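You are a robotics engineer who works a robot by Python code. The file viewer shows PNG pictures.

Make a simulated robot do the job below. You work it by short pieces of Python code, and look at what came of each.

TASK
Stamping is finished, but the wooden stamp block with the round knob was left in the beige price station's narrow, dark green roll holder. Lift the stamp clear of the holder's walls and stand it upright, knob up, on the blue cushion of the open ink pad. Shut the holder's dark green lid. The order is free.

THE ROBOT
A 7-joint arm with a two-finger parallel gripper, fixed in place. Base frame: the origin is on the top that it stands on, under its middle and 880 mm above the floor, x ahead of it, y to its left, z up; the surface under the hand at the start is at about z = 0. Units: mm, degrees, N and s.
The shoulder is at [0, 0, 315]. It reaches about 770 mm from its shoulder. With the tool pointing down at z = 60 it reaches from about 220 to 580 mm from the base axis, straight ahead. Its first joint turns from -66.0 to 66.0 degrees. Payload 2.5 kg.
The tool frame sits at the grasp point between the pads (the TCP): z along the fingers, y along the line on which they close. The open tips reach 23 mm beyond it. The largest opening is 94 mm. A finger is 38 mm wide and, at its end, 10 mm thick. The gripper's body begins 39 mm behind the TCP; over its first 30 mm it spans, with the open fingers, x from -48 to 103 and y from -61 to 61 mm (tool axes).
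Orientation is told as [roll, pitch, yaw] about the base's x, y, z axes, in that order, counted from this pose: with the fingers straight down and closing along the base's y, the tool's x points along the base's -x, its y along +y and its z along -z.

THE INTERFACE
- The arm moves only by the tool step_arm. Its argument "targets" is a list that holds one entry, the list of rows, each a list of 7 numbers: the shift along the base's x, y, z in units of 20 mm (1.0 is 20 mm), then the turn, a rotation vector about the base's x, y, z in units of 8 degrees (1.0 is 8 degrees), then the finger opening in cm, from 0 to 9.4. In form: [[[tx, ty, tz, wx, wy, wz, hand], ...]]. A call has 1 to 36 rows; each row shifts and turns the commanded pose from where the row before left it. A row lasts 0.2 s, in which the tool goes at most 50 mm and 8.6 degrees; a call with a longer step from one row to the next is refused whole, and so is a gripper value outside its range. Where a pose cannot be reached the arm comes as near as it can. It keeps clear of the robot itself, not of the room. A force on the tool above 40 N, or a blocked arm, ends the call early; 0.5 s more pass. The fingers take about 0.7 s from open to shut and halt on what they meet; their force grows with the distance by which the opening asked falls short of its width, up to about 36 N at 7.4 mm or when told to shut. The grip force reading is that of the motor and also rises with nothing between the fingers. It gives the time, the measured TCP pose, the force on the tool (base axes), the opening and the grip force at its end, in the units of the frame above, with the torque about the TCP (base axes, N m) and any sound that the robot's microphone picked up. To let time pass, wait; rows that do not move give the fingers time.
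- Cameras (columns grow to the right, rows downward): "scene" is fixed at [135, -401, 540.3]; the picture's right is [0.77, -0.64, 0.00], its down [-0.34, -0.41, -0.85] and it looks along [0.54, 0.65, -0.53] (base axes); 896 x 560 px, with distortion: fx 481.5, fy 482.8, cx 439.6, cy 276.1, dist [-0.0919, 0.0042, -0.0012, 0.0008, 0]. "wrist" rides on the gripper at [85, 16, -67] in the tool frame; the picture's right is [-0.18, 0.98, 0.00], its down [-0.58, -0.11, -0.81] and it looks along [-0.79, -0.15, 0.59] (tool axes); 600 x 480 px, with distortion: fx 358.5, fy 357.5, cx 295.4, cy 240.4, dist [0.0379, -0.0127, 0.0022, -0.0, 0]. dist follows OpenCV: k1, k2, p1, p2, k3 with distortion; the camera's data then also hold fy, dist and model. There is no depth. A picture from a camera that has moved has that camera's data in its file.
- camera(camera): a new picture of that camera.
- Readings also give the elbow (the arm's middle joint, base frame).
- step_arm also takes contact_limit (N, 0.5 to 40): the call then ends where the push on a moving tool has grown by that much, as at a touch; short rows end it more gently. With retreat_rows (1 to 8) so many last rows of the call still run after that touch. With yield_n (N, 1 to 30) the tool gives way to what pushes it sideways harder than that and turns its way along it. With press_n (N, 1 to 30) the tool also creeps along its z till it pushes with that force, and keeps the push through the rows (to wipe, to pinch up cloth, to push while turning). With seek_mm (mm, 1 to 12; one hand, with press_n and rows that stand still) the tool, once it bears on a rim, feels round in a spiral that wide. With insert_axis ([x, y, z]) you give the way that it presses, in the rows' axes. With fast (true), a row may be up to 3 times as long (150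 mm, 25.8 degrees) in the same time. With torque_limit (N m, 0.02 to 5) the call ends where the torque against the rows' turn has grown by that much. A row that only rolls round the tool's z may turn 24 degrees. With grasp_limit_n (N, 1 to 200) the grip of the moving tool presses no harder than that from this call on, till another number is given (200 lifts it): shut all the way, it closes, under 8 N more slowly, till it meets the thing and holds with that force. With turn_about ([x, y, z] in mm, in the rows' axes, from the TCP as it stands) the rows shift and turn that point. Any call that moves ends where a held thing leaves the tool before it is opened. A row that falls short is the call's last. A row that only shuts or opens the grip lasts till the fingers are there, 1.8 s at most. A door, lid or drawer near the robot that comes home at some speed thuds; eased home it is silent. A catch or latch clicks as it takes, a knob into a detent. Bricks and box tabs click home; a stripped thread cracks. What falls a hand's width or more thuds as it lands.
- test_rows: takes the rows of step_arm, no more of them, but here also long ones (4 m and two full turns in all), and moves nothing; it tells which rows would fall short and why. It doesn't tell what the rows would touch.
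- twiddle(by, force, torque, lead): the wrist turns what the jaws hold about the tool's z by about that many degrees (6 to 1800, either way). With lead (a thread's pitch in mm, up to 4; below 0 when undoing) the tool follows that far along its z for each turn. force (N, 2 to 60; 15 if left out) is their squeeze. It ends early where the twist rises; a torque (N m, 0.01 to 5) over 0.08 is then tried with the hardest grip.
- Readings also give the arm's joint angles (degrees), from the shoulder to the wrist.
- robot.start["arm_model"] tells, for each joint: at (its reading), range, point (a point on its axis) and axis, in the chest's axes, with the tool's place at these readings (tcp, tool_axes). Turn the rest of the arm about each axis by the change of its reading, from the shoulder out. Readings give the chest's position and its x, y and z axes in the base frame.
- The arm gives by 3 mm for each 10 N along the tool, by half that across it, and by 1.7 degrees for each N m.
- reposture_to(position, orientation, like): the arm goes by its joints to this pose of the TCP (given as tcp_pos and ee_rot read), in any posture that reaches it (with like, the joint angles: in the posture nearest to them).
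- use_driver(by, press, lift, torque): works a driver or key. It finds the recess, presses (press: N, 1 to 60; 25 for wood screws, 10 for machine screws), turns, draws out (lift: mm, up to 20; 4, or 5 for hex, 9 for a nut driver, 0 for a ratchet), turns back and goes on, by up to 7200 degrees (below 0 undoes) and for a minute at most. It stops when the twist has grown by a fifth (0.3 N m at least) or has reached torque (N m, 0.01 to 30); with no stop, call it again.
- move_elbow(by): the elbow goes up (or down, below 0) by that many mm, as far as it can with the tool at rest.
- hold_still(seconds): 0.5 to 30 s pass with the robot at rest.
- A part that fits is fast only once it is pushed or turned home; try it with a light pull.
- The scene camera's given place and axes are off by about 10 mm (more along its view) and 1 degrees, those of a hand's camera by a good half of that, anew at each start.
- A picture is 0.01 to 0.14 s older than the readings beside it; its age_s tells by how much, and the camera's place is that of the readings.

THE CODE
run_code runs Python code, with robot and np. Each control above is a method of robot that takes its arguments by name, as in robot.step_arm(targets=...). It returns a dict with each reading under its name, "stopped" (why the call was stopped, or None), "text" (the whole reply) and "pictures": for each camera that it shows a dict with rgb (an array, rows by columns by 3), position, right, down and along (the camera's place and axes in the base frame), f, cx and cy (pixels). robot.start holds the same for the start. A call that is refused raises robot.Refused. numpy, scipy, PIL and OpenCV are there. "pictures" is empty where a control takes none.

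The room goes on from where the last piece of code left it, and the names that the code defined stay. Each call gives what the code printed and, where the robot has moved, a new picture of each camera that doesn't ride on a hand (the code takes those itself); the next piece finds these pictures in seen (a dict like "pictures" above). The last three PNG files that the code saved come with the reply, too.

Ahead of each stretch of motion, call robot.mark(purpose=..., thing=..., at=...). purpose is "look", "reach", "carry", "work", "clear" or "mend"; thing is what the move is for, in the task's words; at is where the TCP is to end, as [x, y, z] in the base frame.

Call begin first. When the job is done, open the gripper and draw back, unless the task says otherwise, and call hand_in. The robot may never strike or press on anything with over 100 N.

Request:
begin()

```text
The code runs in /workdir/runs/start0.
time_s: 0.0
tcp_pos: [327.3, 50.6, 394.9]
ee_rot: [0.0, 0.0, 0.0]
ft_force: [-0.4, -0.1, -0.1]
moment: [0.05, -0.03, 0.02]
width: 94.0
grip_force: 0.1
joint angles: [-8.8, 1.3, 0.0, 103.3, 0.0, 75.4, 8.8]
elbow: [35.6, 6.2, 613.8]
chest position: [1.8, -0.1, 313.9]
chest axes: [[1.0, 0.0, 0.0], [0.0, 1.0, 0.0], [0.0, 0.0, 1.0]]
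at 0 s; pictures: scene
```

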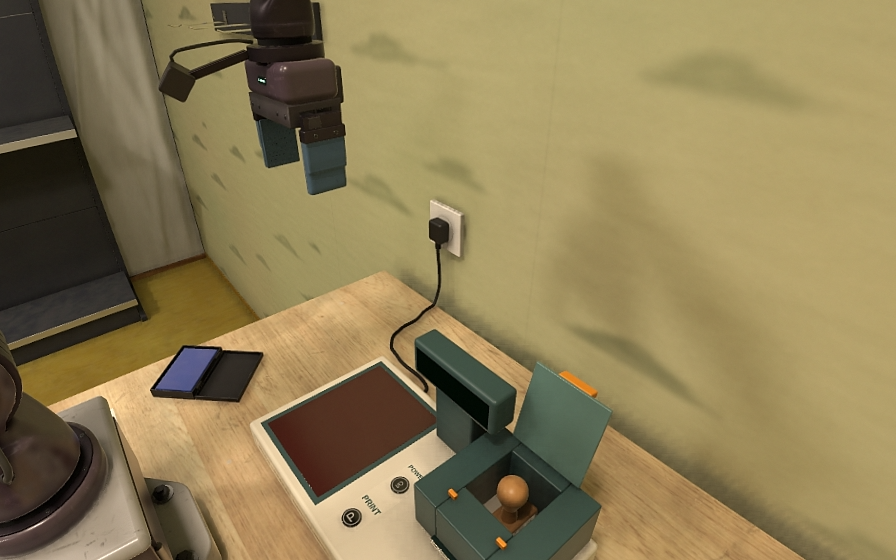

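```python
from PIL import Image
import cv2
print(robot.start.keys())
print(robot.start['arm_model'])
s=robot.camera(camera='scene')['pictures']['scene']
w=robot.camera(camera='wrist')['pictures']['wrist']
for p in (s,w):
    print({k:v for k,v in p.items() if k!='rgb'})
Image.fromarray(w['rgb']).resize((1200,960),Image.LANCZOS).save('w0.png')
Image.fromarray(s['rgb']).crop((380,310,660,560)).resize((1120,1000),Image.LANCZOS).save('s0.png')
Image.fromarray(s['rgb']).crop((130,320,290,420)).resize((1120,700),Image.LANCZOS).save('s1.png')
```

```text
dict_keys(['stopped', 'text', 'time_s', 'tcp_pos', 'ee_rot', 'ft_force', 'moment', 'width', 'grip_force', 'joint angles', 'elbow', 'chest position', 'chest axes', 'pictures', 'arm_model'])
{'at': [-8.82, 1.27, -0.02, 103.33, 0.0, 75.4, 8.81], 'range': [[-64.0, 64.0], [-84.0, 118.0], [-147.0, 147.0], [2.0, 147.0], [-164.0, 164.0], [-115.0, 115.0], [-172.0, 172.0]], 'point': [[0.0, 0.0, -115.0], [0.0, 0.0, 0.0], [2.0, 0.3, 90.0], [33.6, 5.2, 299.3], [132.2, 20.5, 301.6], [327.3, 50.7, 250.2], [327.3, 50.7, 186.2]], 'axis': [[0.0, 0.0, -1.0], [-0.1533, 0.9882, 0.0], [0.0219, 0.0034, 0.9998], [-0.153, 0.9882, 0.0], [0.9563, 0.1481, -0.252], [-0.153, 0.9882, -0.0001], [0.0001, -0.0001, -1.0]], 'slides': [False, False, False, False, False, False, False], 'tcp': [327.3, 50.7, 79.2], 'tool_axes': [[-1.0, 0.0002, -0.0001], [0.0002, 1.0, -0.0001], [0.0001, -0.0001, -1.0]]}
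{'position': array([ 135. , -401. ,  540.3]), 'right': array([ 0.7717, -0.636 ,  0.    ]), 'down': array([-0.3382, -0.4104, -0.8469]), 'along': array([ 0.5386,  0.6535, -0.5318]), 'f': 481.5, 'cx': 439.6, 'cy': 276.1, 'fy': 482.8, 'dist': array([-0.0919,  0.0042, -0.0012,  0.0008,  0.    ]), 'model': 'radial', 'age_s': 0.1}
{'position': array([244. ,  64.6, 461.9]), 'right': array([ 0.1853,  0.9827, -0.0015]), 'down': array([ 0.5818, -0.1084,  0.8061]), 'along': array([ 0.7919, -0.1502, -0.5918]), 'f': 358.5, 'cx': 295.4, 'cy': 240.4, 'fy': 357.5, 'dist': array([ 0.0379, -0.0127,  0.0022, -0.    ,  0.    ]), 'model': 'radial', 'age_s': 0.114}
at 0 s; pictures: w0.png, s0.png, s1.png
```

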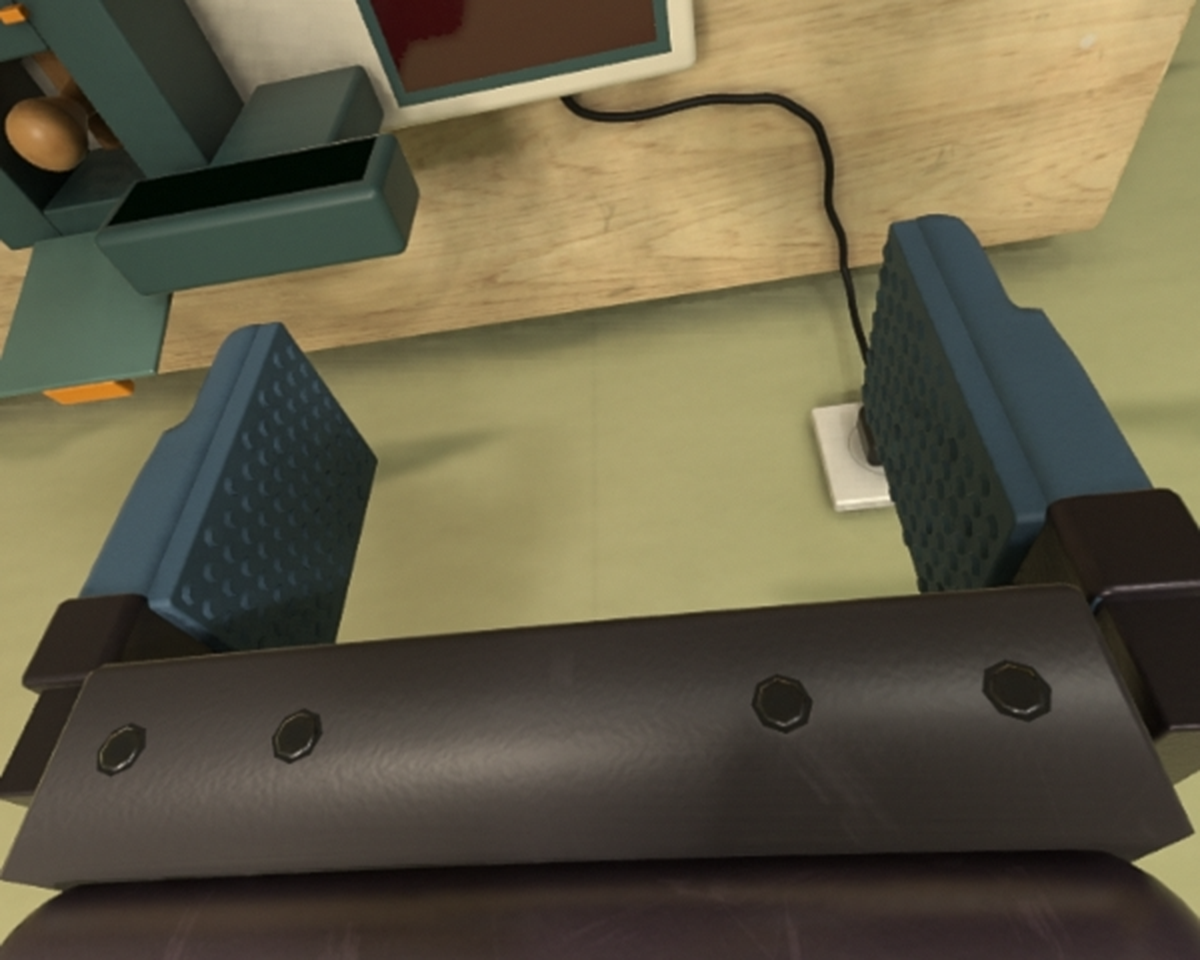

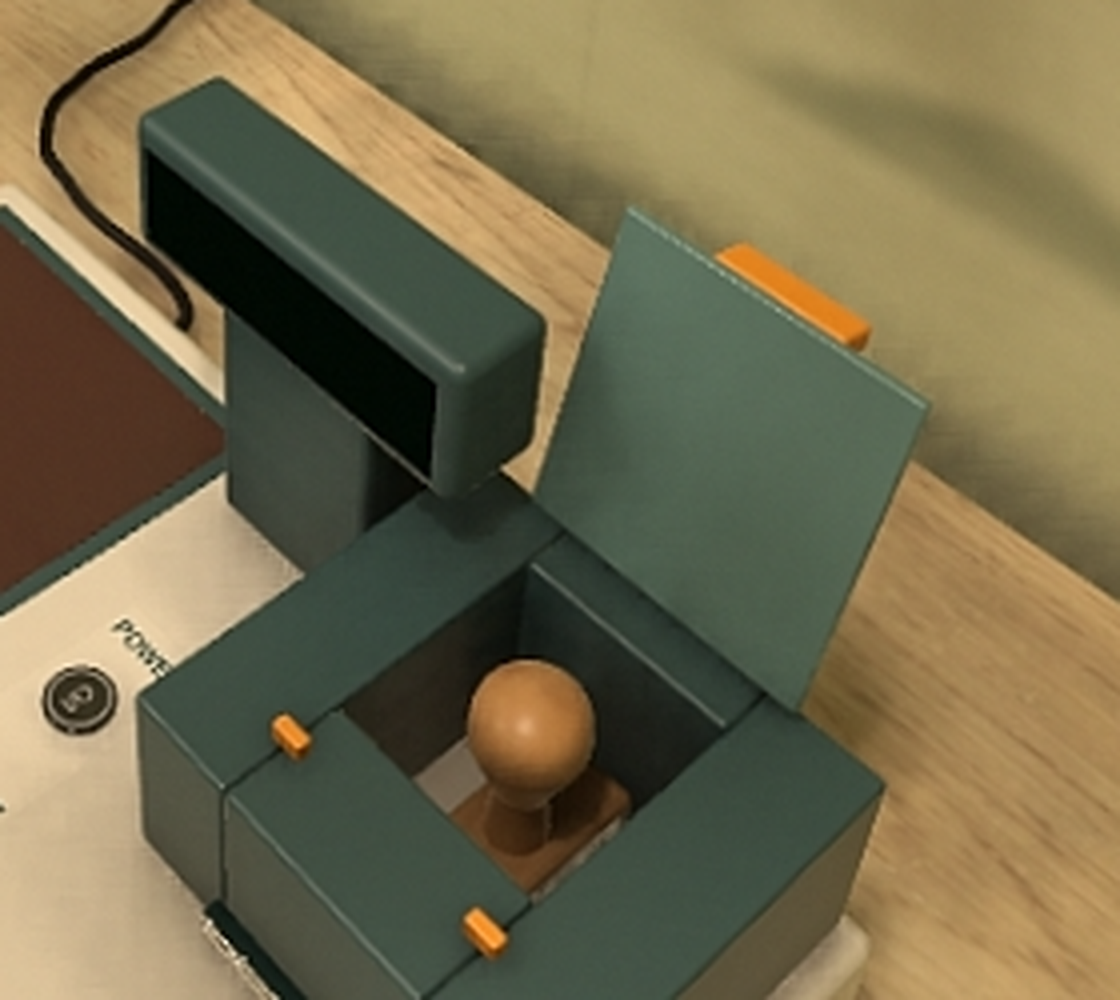

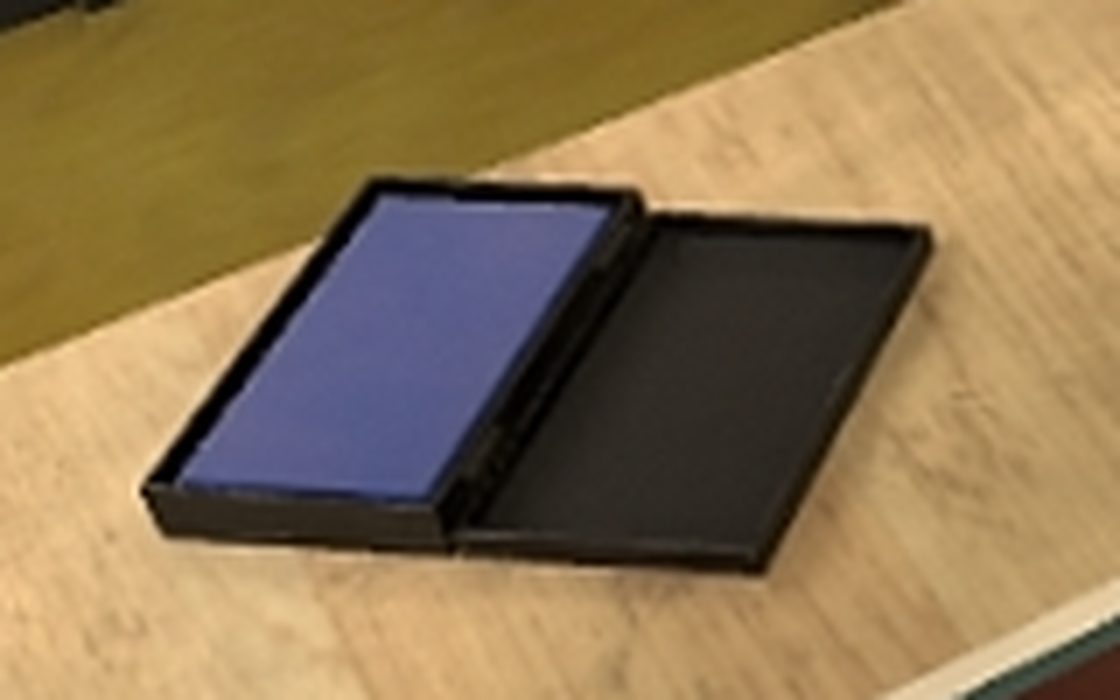

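```python
np.set_printoptions(precision=1,suppress=True)
def K(p): return np.array([[p['f'],0,p['cx']],[0,p['fy'],p['cy']],[0,0,1.]])
def Rm(p): return np.array([p['right'],p['down'],p['along']]).T
def ray(p,u,v):
    x=cv2.undistortPointsIter(np.array([[[u,v]]],float),K(p),np.array(p['dist'],float),None,None,(3,50,1e-9))[0,0]
    d=Rm(p)@np.array([x[0],x[1],1]); return np.array(p['position'],float),d/np.linalg.norm(d)
def onz(p,u,v,z):
    o,d=ray(p,u,v); return o+d*(z-o[2])/d[2]
def tri(*obs):
    A=np.zeros((3,3));b=np.zeros(3);rs=[]
    for p,u,v in obs:
        o,d=ray(p,u,v);M=np.eye(3)-np.outer(d,d);A+=M;b+=M@o;rs.append((o,M))
    X=np.linalg.solve(A,b);return X,[round(float(np.linalg.norm(M@(X-o))),1) for o,M in rs]
def proj(p,X):
    X=np.atleast_2d(np.array(X,float));c=(X-p['position'])@Rm(p)
    return cv2.projectPoints(c,np.zeros(3),np.zeros(3),K(p),np.array(p['dist'],float))[0][:,0]
def crop(p,box,sc,name,gamma=1.0):
    im=(255*(p['rgb']/255.)**gamma).astype(np.uint8)
    Image.fromarray(im).crop(box).resize((int((box[2]-box[0])*sc),int((box[3]-box[1])*sc)),Image.BICUBIC).save(name)
S=lambda x,y:(s,380+x/4-.5,310+y/4-.5)
W=lambda x,y:(w,x/2-.5,y/2-.5)
print('knob',tri(S(531,724),W(46,133)))
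print('lid top left',tri(S(631,207),W(157,374)))
print('tab left',tri(S(742,243),W(133,394)))
print('table corner',tri((s,384,271),W(1098,228)))
print('screen corner',tri((s,382,362),W(671,50)))
print('display top far-left',tri(S(218,77),W(405,252)))
print('display black top left',tri(S(148,150),W(364,184)))
print('display black top right',tri(S(437,382),W(106,226)))
print('display black bottom right',tri(S(432,480),W(137,181)))
print('display black bottom left',tri(S(146,240),W(378,138)))
print('orange L',tri(S(291,735),W(10,14)))
print('socket',tri((s,430,201),W(837,508)))
for n,(x,y) in dict(a=(380,196),b=(612,208),c=(428,497),d=(178,484)).items():
    print(n,onz(s,130+x/7-.5,320+y/7-.5,12))
crop(w,(0,0,220,220),5,'w0.png',.7)
crop(s,(440,430,600,560),7,'s0.png',.6)
```

```text
knob (array([ 373.2, -229.3,  114.4]), [3.6, 3.6])
lid top left (array([ 445. , -183.8,  214.2]), [4.4, 4.4])
tab left (array([ 458.8, -208.4,  210.7]), [3.9, 3.9])
table corner (array([615.3, 364.9,  -3. ]), [7.3, 7.3])
screen corner (array([418. ,  73.7,  47.4]), [4.5, 4.5])
display top far-left (array([417.4, -52.7, 189.5]), [4.4, 4.4])
display black top left (array([387.2, -59.2, 182.5]), [5.0, 5.0])
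display black top right (array([ 386.4, -176.4,  184.4]), [3.8, 3.8])
display black bottom right (array([ 387. , -177.1,  148.2]), [3.8, 3.8])
display black bottom left (array([385.9, -58.9, 148.3]), [5.2, 5.2])
orange L (array([ 322.9, -197.4,  122.1]), [4.2, 4.2])
socket (array([556. , 129.2, 254.8]), [5.6, 5.6])
a [185.9 349.5  12. ]
b [230.8 308.6  12. ]
c [165.6 236.8  12. ]
d [120.7 276.   12. ]
at 0 s; pictures: w0.png, s0.png
```

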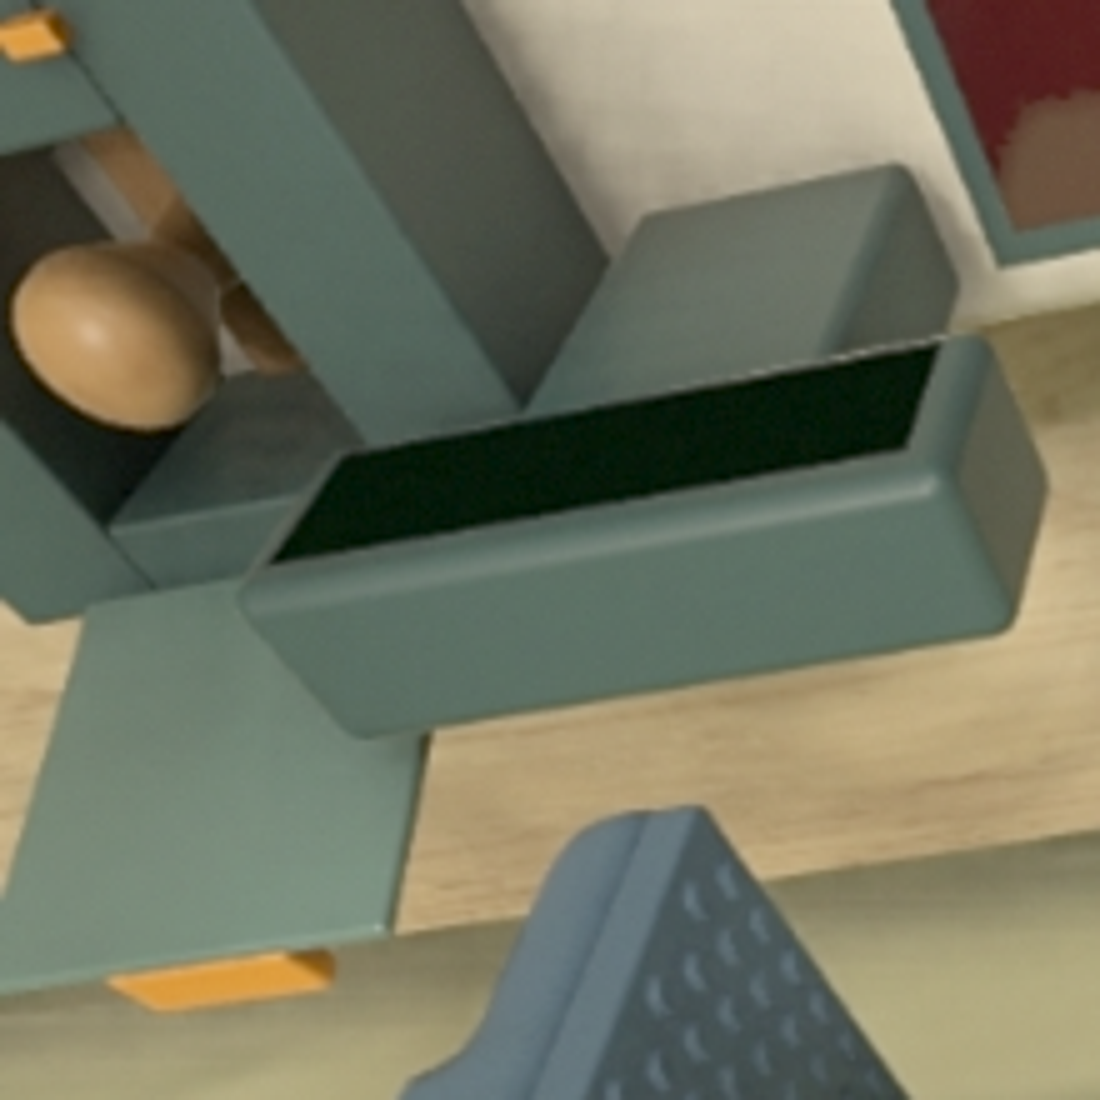

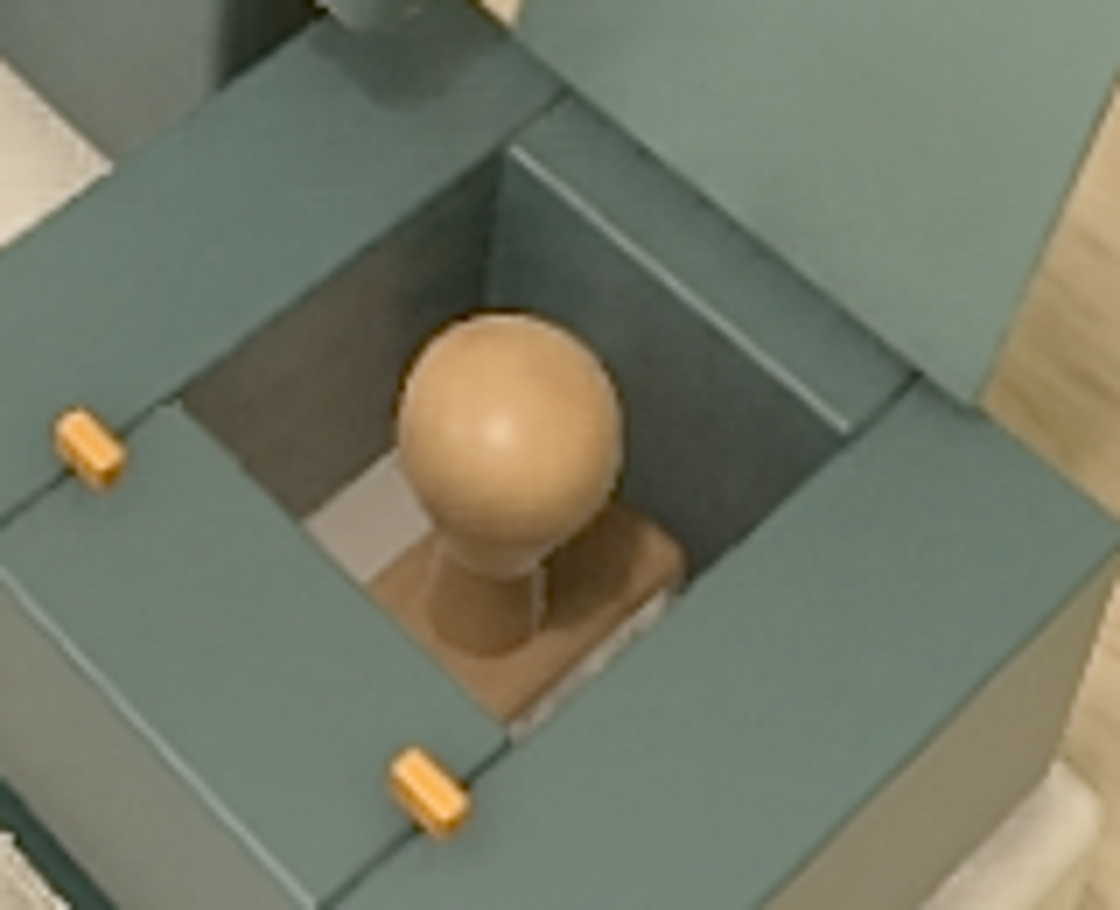

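```python
C=lambda x,y:(s,440+x/7-.5,430+y/7-.5)
for n,(x,y) in dict(inFL=(176,402),inBL=(511,147),inBR=(848,430),inFR=(510,738),hingeR=(980,410),outBR=(1118,535),orL=(90,447),orR=(428,792)).items():
    print(n,onz(*C(x,y),119))
for n,(x,y) in dict(outFL=(140,695),fl=(228,790),fr=(422,995),outBL=(500,470),hingeL=(535,497)).items():
    print(n,onz(*S(x,y),119))
print('lidTR',onz(*S(930,405),214),onz(*S(631,207),214))
W5=lambda x,y:(w,x/5-.5,y/5-.5)
print('inBR',tri(C(848,430),W5(110,525)))
print('inFL',tri(C(176,402),W5(122,122)))
print('hingeR',tri(C(980,410),W5(88,606)))
o,d1=ray(*C(399,432));o,d2=ray(*C(623,432));print('knob dia',np.linalg.norm(d1-d2)*np.linalg.norm(np.array([373,-229,114])-o))
crop(s,(140,0,380,210),5,'s0.png',.6)
```

```text
inFL [ 333.7 -198.5  119. ]
inBL [ 401.5 -198.4  119. ]
inBR [ 402.3 -262.5  119. ]
inFR [ 333.5 -263.2  119. ]
hingeR [ 418.9 -272.7  119. ]
outBR [ 417.4 -297.4  119. ]
orL [ 319.8 -196.2  119. ]
orR [ 320.2 -261.5  119. ]
outFL [ 298.2 -163.9  119. ]
fl [ 298.7 -197.7  119. ]
fr [ 299.7 -262.9  119. ]
outBL [ 417.8 -170.7  119. ]
hingeL [ 418.4 -183.5  119. ]
lidTR [ 440.6 -272.5  214. ] [ 439.2 -185.4  214. ]
inBR (array([ 408.5, -261.3,  116. ]), [3.7, 3.7])
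inFL (array([ 339.5, -196.9,  116.1]), [4.0, 4.0])
hingeR (array([ 420.6, -273.8,  123.5]), [4.0, 4.0])
knob dia 31.478608298591364
at 0 s; pictures: s0.png
```

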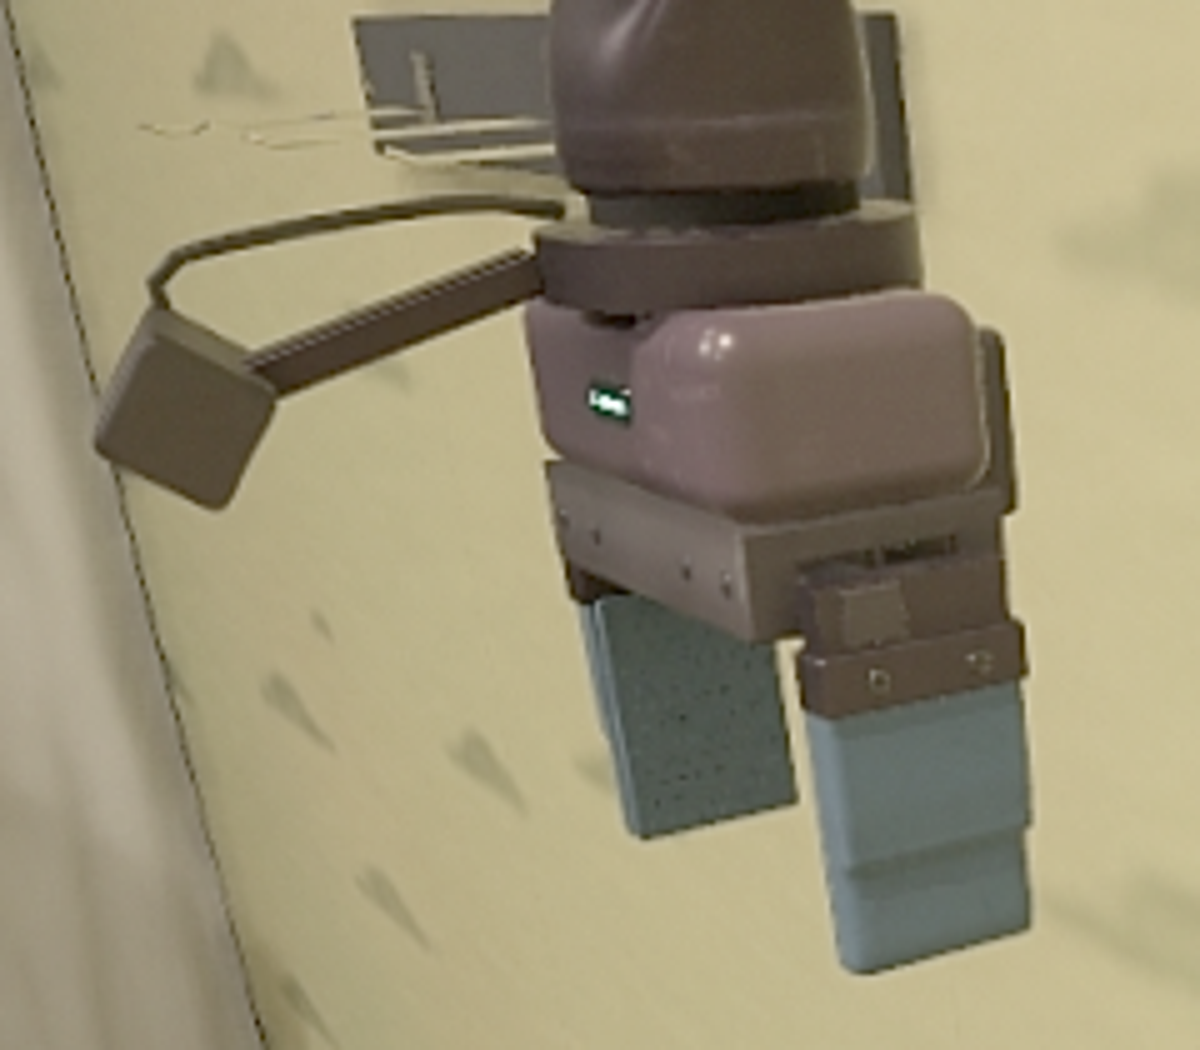

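```python
G=lambda x,y:(s,140+x/5-.5,y/5-.5)
tcp0=np.array(robot.start['tcp_pos'])
print('rail lower -y',tri(G(752,640),W(92,668))[0]-tcp0)
print('rail upper -y',tri(G(745,535),W(0,880))[0]-tcp0)
print('rail lower +y',tri(G(560,560),W(1085,590))[0]-tcp0)
print('rail upper +y',tri(G(545,462),W(1193,833))[0]-tcp0)
X,e=tri(G(640,838),W(892,224));print('tip +y inner near',X-tcp0,e)
for d in ([-19,47,-23],[19,47,-23],[-19,-47,-23],[19,-47,-23],[-19,-57,-23],[19,-57,-23]):
    print(d,(proj(s,tcp0+d)[0]+.5-[140,0])*5,(proj(w,tcp0+d)[0]+.5)*2)
```

```text
rail lower -y [-26.5 -46.6  37.6]
rail upper -y [-25.7 -46.9  55.5]
rail lower +y [-28.3  41.7  37.7]
rail upper +y [-29.3  40.4  55.9]
tip +y inner near [-19.6  44.1 -23.6] [3.4, 3.4]
[-19, 47, -23] [647.8 819.8] [916.4 200.6]
[19, 47, -23] [809.4 781.9] [879.1 389.7]
[-19, -47, -23] [842.2 944.4] [286.6 300.9]
[19, -47, -23] [1019.   896.6] [387.  449.8]
[-19, -57, -23] [866.4 959.8] [228.  309.8]
[19, -57, -23] [1044.9  910.8] [340.  455.6]
at 0 s; pictures: none, as the robot has not moved
```

```python
from scipy.spatial.transform import Rotation as Ro, Slerp
from scipy.special import comb
def E(r): return Ro.from_euler('xyz',r,degrees=True)
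last=robot.start
def show(r):
    print({k:r[k] for k in ('stopped','time_s','tcp_pos','ee_rot','ft_force','moment','width','grip_force','joint angles')})
    for l in r['text'].split('\n'):
        if not any(l.startswith(k) for k in ('time_s','tcp_pos','ee_rot','ft_force','moment','width','grip_force','joint angles','elbow','chest')): print('  >',l)
def bez(P,n=400):
    P=np.array(P,float);m=len(P)-1;t=np.linspace(0,1,n)[:,None]
    return sum(comb(m,i)*t**i*(1-t)**(m-i)*P[i] for i in range(m+1))
def ease(n,a=.3):
    t=(np.arange(n)+.5)/n;v=np.minimum(1,np.minimum(t,1-t)/a);v=np.sin(v*np.pi/2)
    return np.r_[0,np.cumsum(v)/v.sum()].clip(0,1)
def torows(pos,rots,ws):
    return [[*map(float,(pos[i+1]-pos[i])/20),*map(float,(rots[i+1]*rots[i].inv()).as_rotvec(degrees=True)/8),float(ws[i+1])/10] for i in range(len(pos)-1)]
def plan(curve,r0,r1,w0,w1,n,rspan=(0,1),wspan=(0,1)):
    L=np.r_[0,np.cumsum(np.linalg.norm(np.diff(curve,axis=0),axis=1))];u=ease(n)
    pos=np.array([np.interp(u*L[-1],L,curve[:,k]) for k in range(3)]).T
    f=lambda sp:((u-sp[0])/(sp[1]-sp[0])).clip(0,1)
    rots=Slerp([0,1],Ro.concatenate([E(r0),E(r1)]))(f(rspan))
    return torows(pos,rots,w0+(w1-w0)*f(wspan)),pos
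def go(rows,**k):
    global last
    last=robot.step_arm(targets=[rows],**k);show(last);return last
def pics():
    return robot.camera(camera='scene')['pictures']['scene'],robot.camera(camera='wrist')['pictures']['wrist']
knob=np.array([372,-229.5,114.]);zt=E([7,0,0]).apply([0,0,-1])
T=knob-100*zt
rows,pos=plan(bez([tcp0,[350,-150,380],knob-200*zt,T]),[0,0,0],[7,0,0],94,39,13,wspan=(0.05,.8))
print(pos)
print(robot.test_rows(targets=[rows])['text'])
robot.mark(purpose='reach',thing='wooden stamp block',at=list(map(float,knob-12*zt)))
r1=go(rows)
s1,w1=pics()
crop(w1,(0,0,600,480),2,'w0.png',.8)
crop(s1,(380,200,700,560),3,'s0.png',.7)
```

```text
[[ 327.3   50.6  394.9]
 [ 328.2   43.1  394.3]
 [ 330.6   21.8  392.3]
 [ 334.4   -9.7  388.4]
 [ 339.1  -46.3  382.2]
 [ 344.1  -82.9  373.8]
 [ 349.2 -118.7  362.6]
 [ 354.5 -153.2  348. ]
 [ 359.9 -185.4  328.9]
 [ 365.  -213.4  304. ]
 [ 369.1 -233.5  273. ]
 [ 371.4 -241.9  242.3]
 [ 372.  -242.4  220.8]
 [ 372.  -241.7  213.3]]
every row is in reach
{'stopped': None, 'time_s': 3.1, 'tcp_pos': [371.0, -241.6, 211.3], 'ee_rot': [7.1, -0.1, 0.0], 'ft_force': [0.0, -0.3, 0.0], 'moment': [0.04, 0.01, -0.03], 'width': 38.9, 'grip_force': 0.0, 'joint angles': [25.4, 36.9, -13.8, 91.0, 16.5, 58.3, -46.2]}
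  > joints allow a turn about the tool's z of: [250.0, -150.0]
at 3 s; pictures: scene, w0.png, s0.png
```

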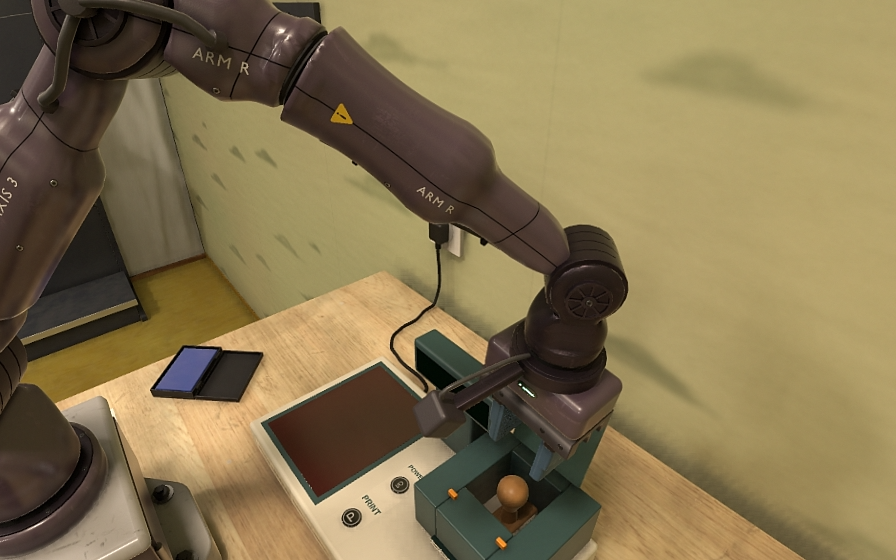

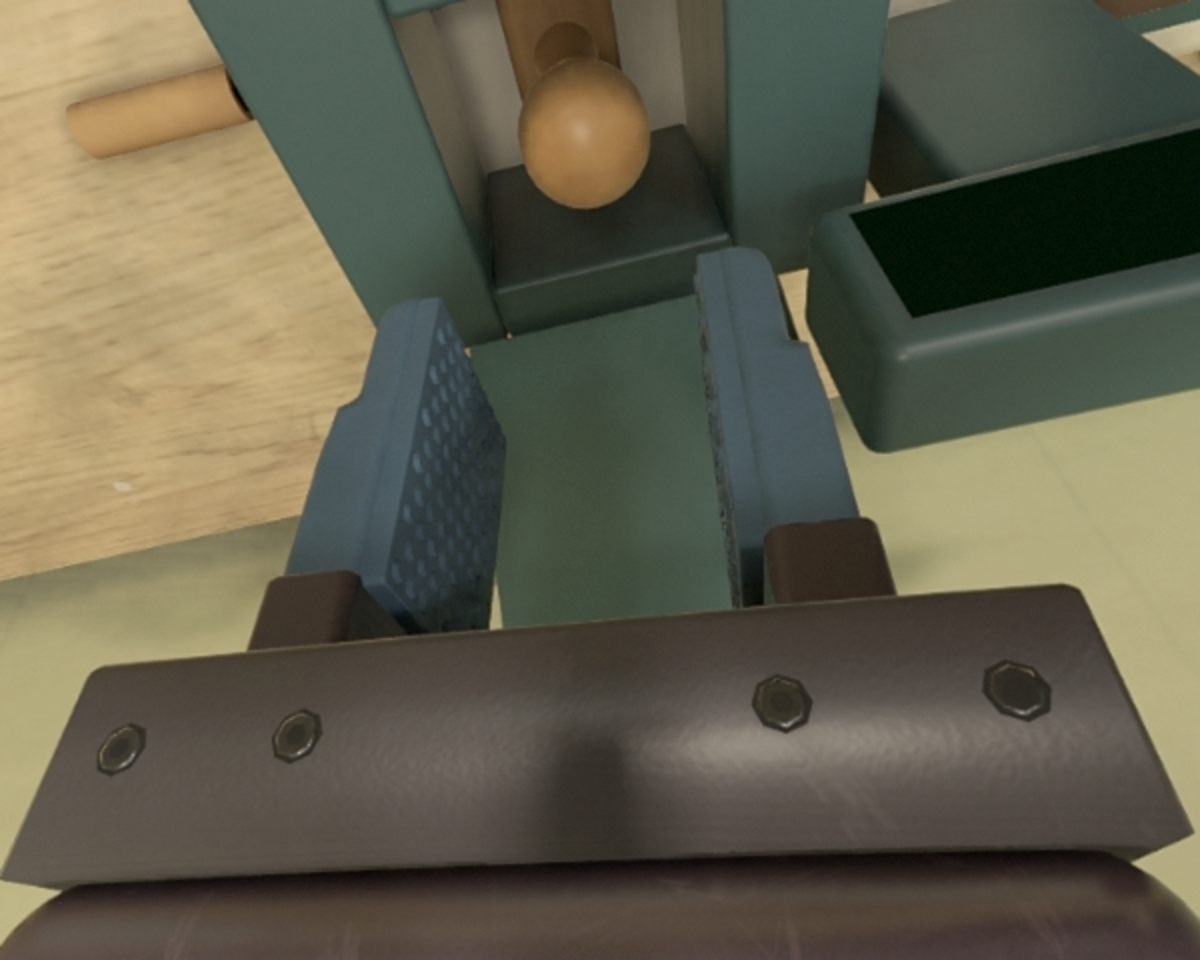

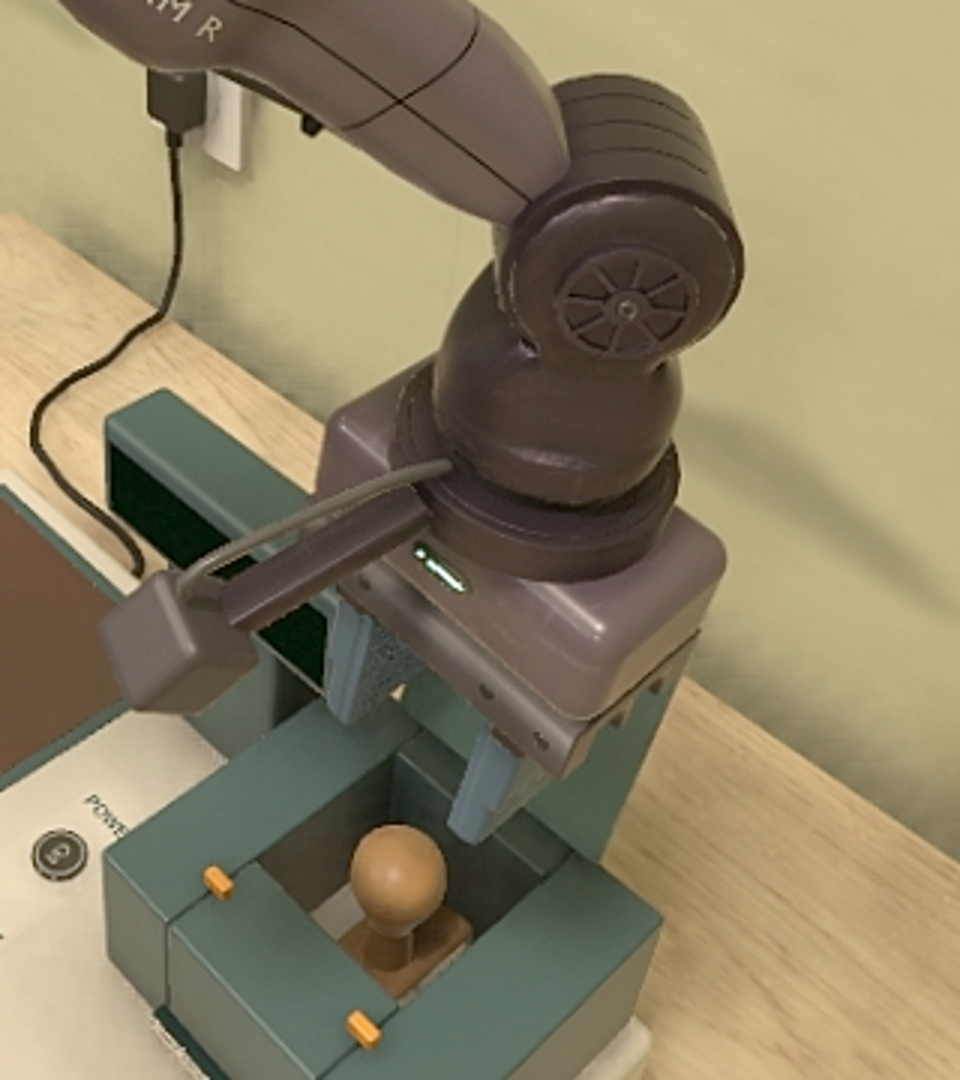

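```python
crop(w1,(170,0,410,200),5,'a.png',.7)
crop(w1,(360,0,600,240),5,'b.png',.7)
crop(s1,(470,370,630,520),7,'c.png',.7)
```

```text
at 3 s; pictures: a.png, b.png, c.png
```

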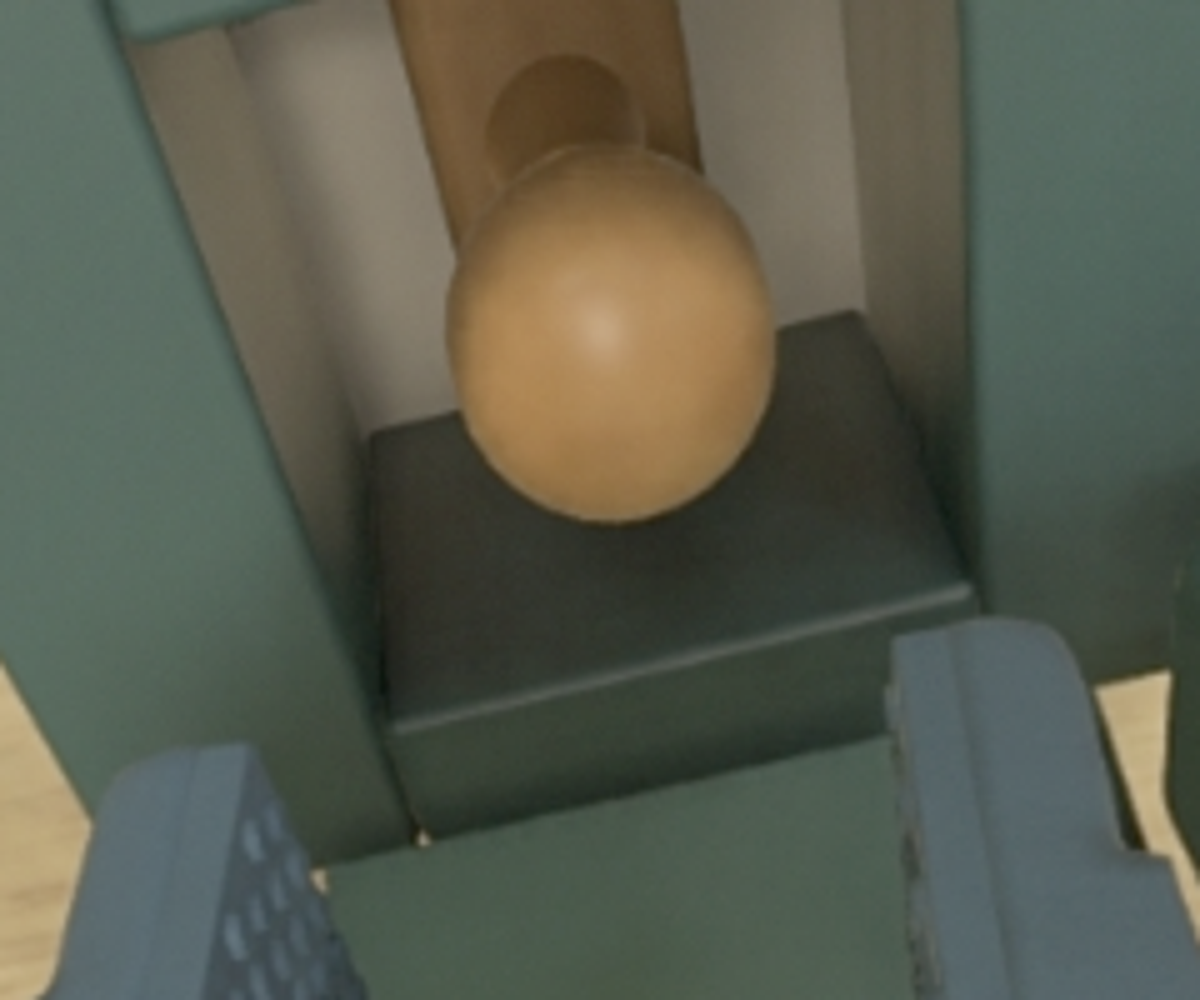

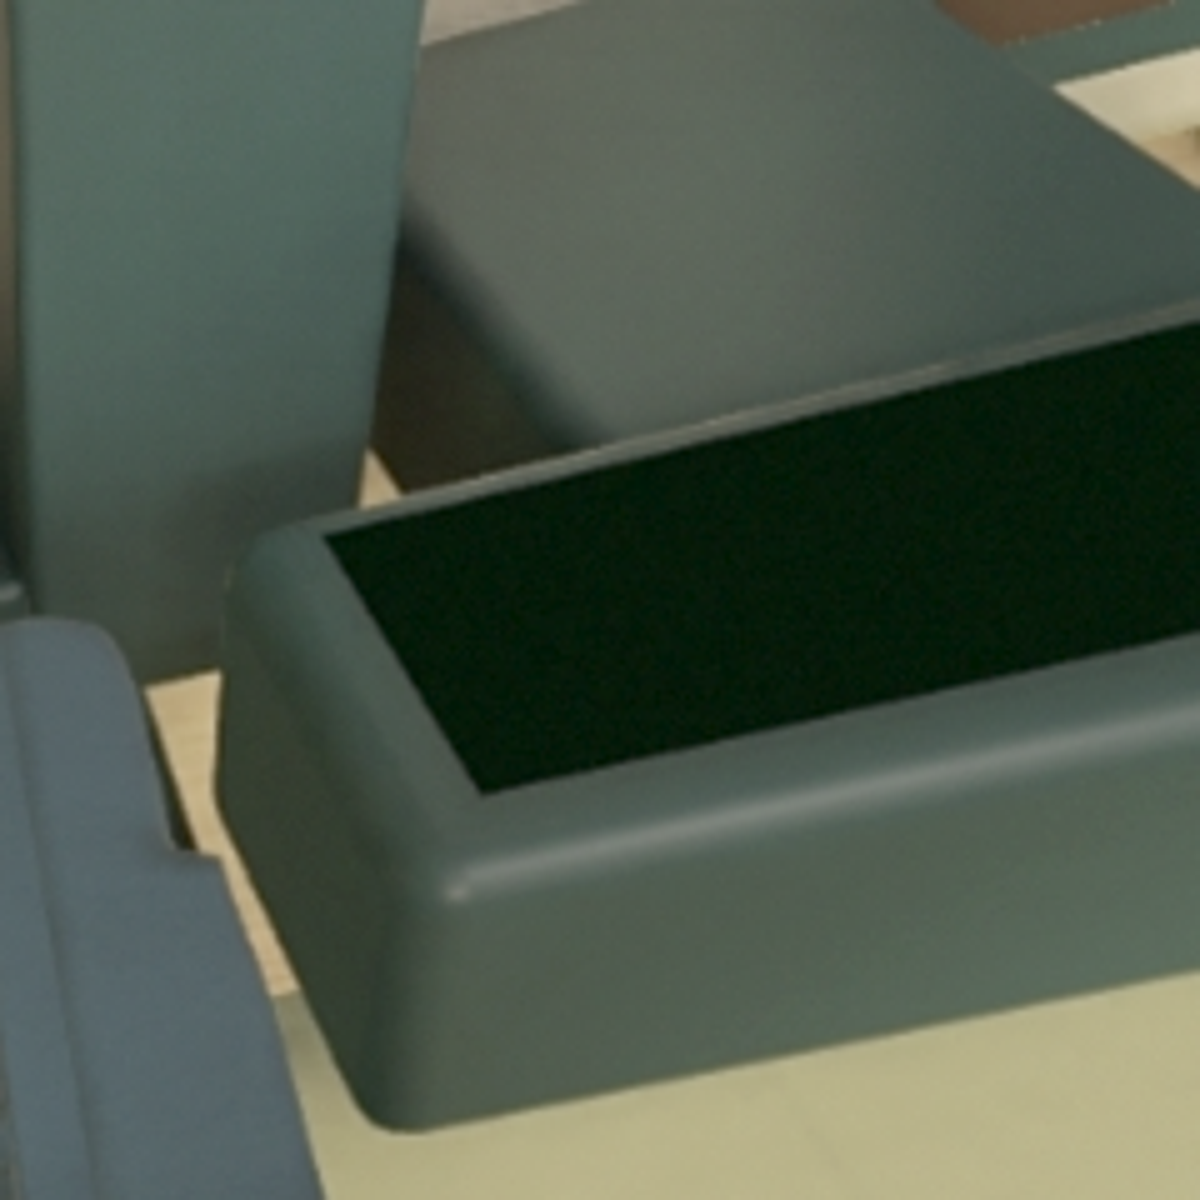

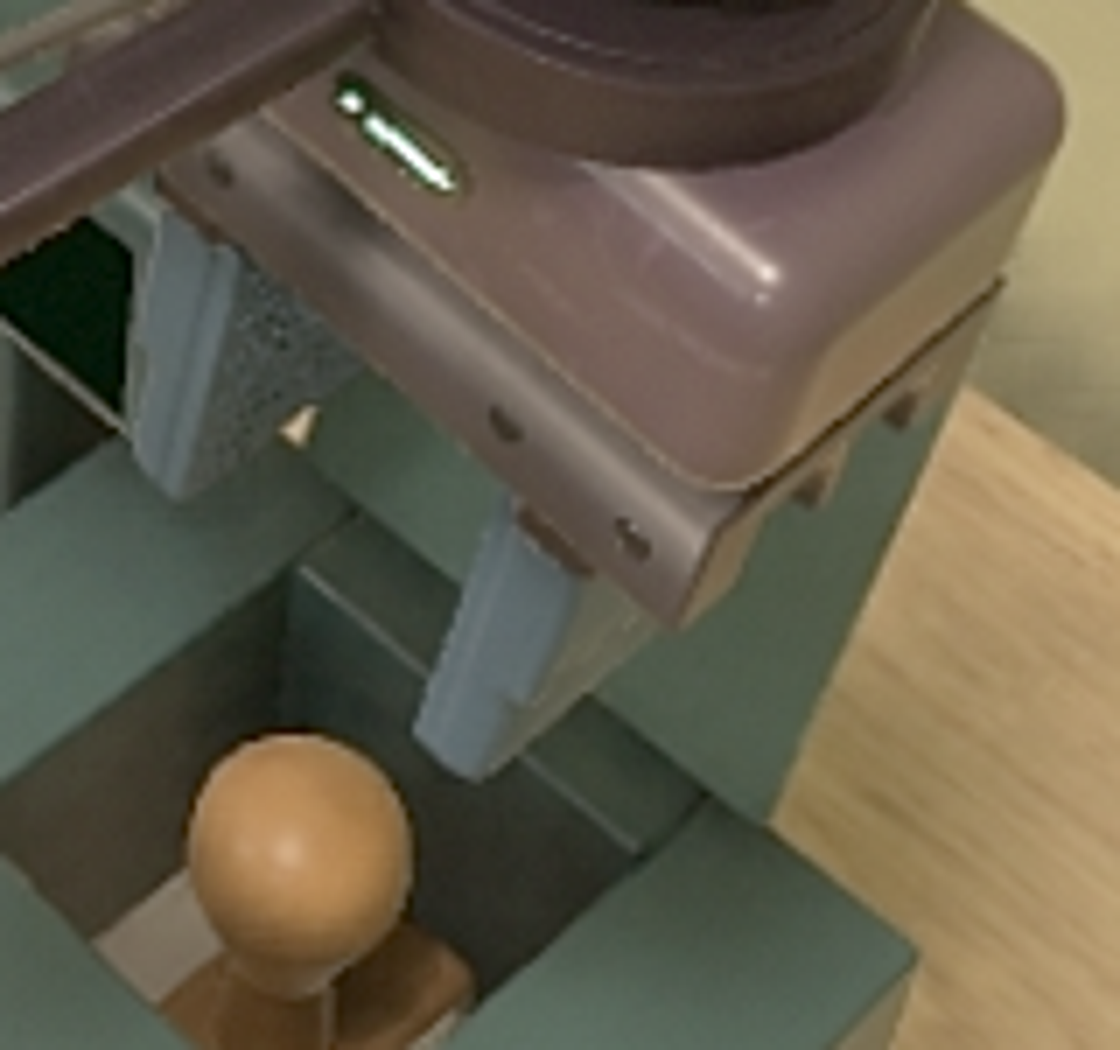

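```python
from scipy.optimize import least_squares
A5=lambda x,y:(w1,170+x/5-.5,y/5-.5)
B5=lambda x,y:(w1,360+x/5-.5,y/5-.5)
C7=lambda x,y:(s1,470+x/7-.5,370+y/7-.5)
def sph(pts):
    p=pts[0][0];D=np.array([ray(*q)[1] for q in pts]);n=np.linalg.lstsq(D,np.ones(len(D)),rcond=None)[0]
    a=np.arccos(1/np.linalg.norm(n));n/=np.linalg.norm(n);return (p,*proj(p,p['position']+100*n)[0]),a
k1,a1=sph([A5(*q) for q in [(446,335),(462,415),(520,490),(612,522),(700,492),(760,420),(776,350),(760,260),(458,260)]])
k0,a0=sph([W5(*q) for q in [(12,315),(35,262),(85,243),(60,398),(145,431),(205,398),(220,350)]])
ks,as_=sph([C(*q) for q in [(399,432),(623,432),(510,314),(430,350),(590,349),(595,510),(425,507)]])
WP={'knob':[k0,k1,ks],
'inBR':[C(848,430),W5(110,527),A5(392,730)],
'inBL':[C(511,147),A5(972,588)],
'inFL':[C(176,402),W5(122,122)],
'inFR':[C(510,738),A5(132,42)],
'dTR':[S(437,382),W5(272,563),B5(483,796)],
'dBR':[S(432,480),W5(343,456),B5(323,536)],
'dTL':[S(148,150),W5(907,448)],
'dBL':[S(146,240),W5(940,344)],
'lidTL':[S(631,207),W5(390,933)],
'table':[(s,384,271),W(1098,228)],
'screen':[(s,382,362),W(671,50)],
'orL':[C(90,447),W5(30,37)],
'socket':[(s,430,201),W(837,508)],
'floorBR':[W5(228,378),A5(371,434)],
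}
r0=robot.start
def tw(r,d): return np.array(r['tcp_pos'])+E(r['ee_rot']).apply(d)
def fix(p,x):
    q=dict(p);R=Rm(p);c=x[:6] if p['f']>400 else x[6:12]
    q['position']=p['position']+R@c[:3];R2=R@Ro.from_rotvec(c[3:],degrees=True).as_matrix()
    q['right'],q['down'],q['along']=R2.T;return q
# g: screw x, screw z, y_outer, y_inner, tip x, tip z, pad offset
def TP(g):
    o=[]
    for y,wp,sp0,sp1 in [(-g[2],(121,749),(727,585),(633,540)),(-g[3],(297,735),(686,570),(506,423)),(g[3],(782,702),(597,535),None),(g[2],(1017,690),(566,517),(219,168))]:
        d=[g[0],y,g[1]];o+=[(tw(r0,d),W(*wp)),(tw(r0,d),G(*sp0))]
        if sp1:o.append((tw(r1,d),C7(*sp1)))
    o+=[(tw(r0,[g[4],47+g[6],g[5]]),W(892,224)),(tw(r0,[g[4],-47-g[6],g[5]]),W(281,322)),(tw(r0,[-g[4],-47-g[6],g[5]]),W(378,460)),
        (tw(r0,[g[4],47+g[6],g[5]]),G(642,838)),(tw(r0,[-g[4],47+g[6],g[5]]),G(798,802)),
        (tw(r1,[g[4],19.45+g[6],g[5]]),A5(892,636)),(tw(r1,[g[4],-19.45-g[6],g[5]]),A5(250,742)),(tw(r1,[-g[4],-19.45-g[6],g[5]]),(w1,506/2-.5,438/2-.5)),
        (tw(r1,[g[4],19.45+g[6],g[5]]),C7(180,500)),(tw(r1,[g[4],-19.45-g[6],g[5]]),C7(413,735))]
    return o
def res(x):
    g=x[12:19];P=x[19:].reshape(-1,3);e=[]
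    for X,ob in zip(P,WP.values()):
        for p,u,v in ob:e+=list((proj(fix(p,x),X)[0]-[u,v])/.8)
    for X,(p,u,v) in TP(g):e+=list((proj(fix(p,x),X)[0]-[u,v])/(.8 if p['f']>400 else 1.5))
    e+=list(x[:12]/[7,7,12,.7,.7,.7,4,4,6,.5,.5,.5])
    e+=[(g[4]+19)/.7,(g[5]+23)/.7,g[6]/.7,P[list(WP).index('table')][2]/3]
    return np.array(e)
def ba():
    global X_,PP
    x0=np.r_[np.zeros(12),-27,46,37,20,-19,-23,0,np.concatenate([tri(*o)[0] for o in WP.values()])]
    f=least_squares(res,x0,loss='soft_l1');X_=f.x;PP=dict(zip(WP,X_[19:].reshape(-1,3)))
    print(X_[:19],np.sqrt(np.mean(f.fun**2)),np.abs(f.fun).max())
    for k,v in PP.items():print(k,v)
ba()
F=lambda o:(fix(o[0],X_),o[1],o[2])
for k,a in ((k0,a0),(k1,a1),(ks,as_)):print('dia',2*np.sin(a)*np.linalg.norm(PP['knob']-F(k)[0]['position']))
print('knob in hand axes',E(r1['ee_rot']).inv().apply(PP['knob']-r1['tcp_pos']))
for z in (60,70,80):
    print(z,[onz(*F(A5(*q)),z) for q in [(389,0),(455,250),(680,0),(703,172)]])
```

```text
[ -0.4   2.9  -4.9   0.6   0.3   0.3   2.7  -0.4  -2.    0.6  -0.3   0.2
 -26.   47.3  38.3  21.  -18.3 -22.9   0.3] 2.058408115091014 17.003995232646645
knob [ 371.5 -229.7  112. ]
inBR [ 406.4 -262.2  114.1]
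inBL [ 407.5 -196.3  112.7]
inFL [ 337.1 -196.7  114.2]
inFR [ 337.5 -262.6  112.9]
dTR [ 385.8 -176.8  181.3]
dBR [ 385.4 -177.1  146.4]
dTL [385.9 -58.3 180.8]
dBL [385.  -58.4 147.6]
lidTL [ 444.3 -185.3  212.1]
table [615.7 364.8  -0.1]
screen [416.8  75.5  47.9]
orL [ 321.1 -197.   119.6]
socket [560.9 131.7 253.3]
floorBR [ 405.3 -261.8   53.2]
dia 32.206697554054536
dia 31.41369387358142
dia 31.75245659815245
knob in hand axes [   0.3   -0.5 -100. ]
60 [array([ 356.3, -244.5,   60. ]), array([ 382.5, -244.5,   60. ]), array([ 363.5, -214. ,   60. ]), array([ 381.2, -214.3,   60. ])]
70 [array([ 353.1, -243.9,   70. ]), array([ 378.1, -244. ,   70. ]), array([ 360. , -214.8,   70. ]), array([ 376.9, -215.1,   70. ])]
80 [array([ 349.9, -243.4,   80. ]), array([ 373.7, -243.4,   80. ]), array([ 356.5, -215.7,   80. ]), array([ 372.5, -215.9,   80. ])]
at 3 s; pictures: none, as the robot has not moved
```

```python
for k,ob in WP.items(): print(k,[proj(fix(p,X_),PP[k])[0]-[u,v] for p,u,v in ob])
for X,(p,u,v) in TP(X_[12:19]): print(p['f'],round(u),round(v),proj(fix(p,X_),X)[0]-[u,v])
```

```text
knob [array([0.2, 0. ]), array([-0.3, -0. ]), array([-0.3, -0.3])]
inBR [array([-0.4, -0.1]), array([0.2, 0.6]), array([-0.3, -0.2])]
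inBL [array([-0.1,  0.1]), array([0. , 0.1])]
inFL [array([-0.1,  0.1]), array([0. , 0.1])]
inFR [array([ 0.5, -0.2]), array([ 0. , -0.2])]
dTR [array([0.3, 0.5]), array([-0.1,  0.4]), array([ 0.2, -0.1])]
dBR [array([-0.4, -0. ]), array([ 0.1, -0.4]), array([-0.1,  0.3])]
dTL [array([-0.1,  0.1]), array([0. , 0.1])]
dBL [array([ 0.7, -0.5]), array([-0. , -0.6])]
lidTL [array([ 0.1, -0.2]), array([-0. , -0.2])]
table [array([-0.1,  0.1]), array([-0. ,  0.1])]
screen [array([-0.8,  0.5]), array([0. , 0.5])]
orL [array([ 0.3, -0.2]), array([-0. , -0.3])]
socket [array([ 0.1, -0.3]), array([-0. , -0.2])]
floorBR [array([ 0. , -0.5]), array([0. , 0.2])]
358.5 60 374 [ 0.8 -0.2]
481.5 285 116 [-0.4 -0.1]
481.5 560 447 [-0.5  0.4]
358.5 148 367 [0.5 0.1]
481.5 277 114 [-0.1 -0.3]
481.5 542 430 [0.  1.3]
358.5 390 350 [0.1 0.4]
481.5 259 106 [ 0.4 -0.4]
358.5 508 344 [ 0. -0.]
481.5 253 103 [0.1 0.6]
481.5 501 394 [-13.6 -11.4]
358.5 446 112 [ 1.2 -1.5]
358.5 140 160 [-0.1 -0.7]
358.5 188 230 [ 0.1 -0.3]
481.5 268 167 [0.4 0.2]
481.5 299 160 [-0.   0.1]
358.5 348 127 [-4.4  0.9]
358.5 220 148 [-0.9 -0.1]
358.5 252 218 [-0.7  2.2]
481.5 495 441 [1.5 1.6]
481.5 528 474 [ 0.5 -0.4]
at 3 s; pictures: none, as the robot has not moved
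```

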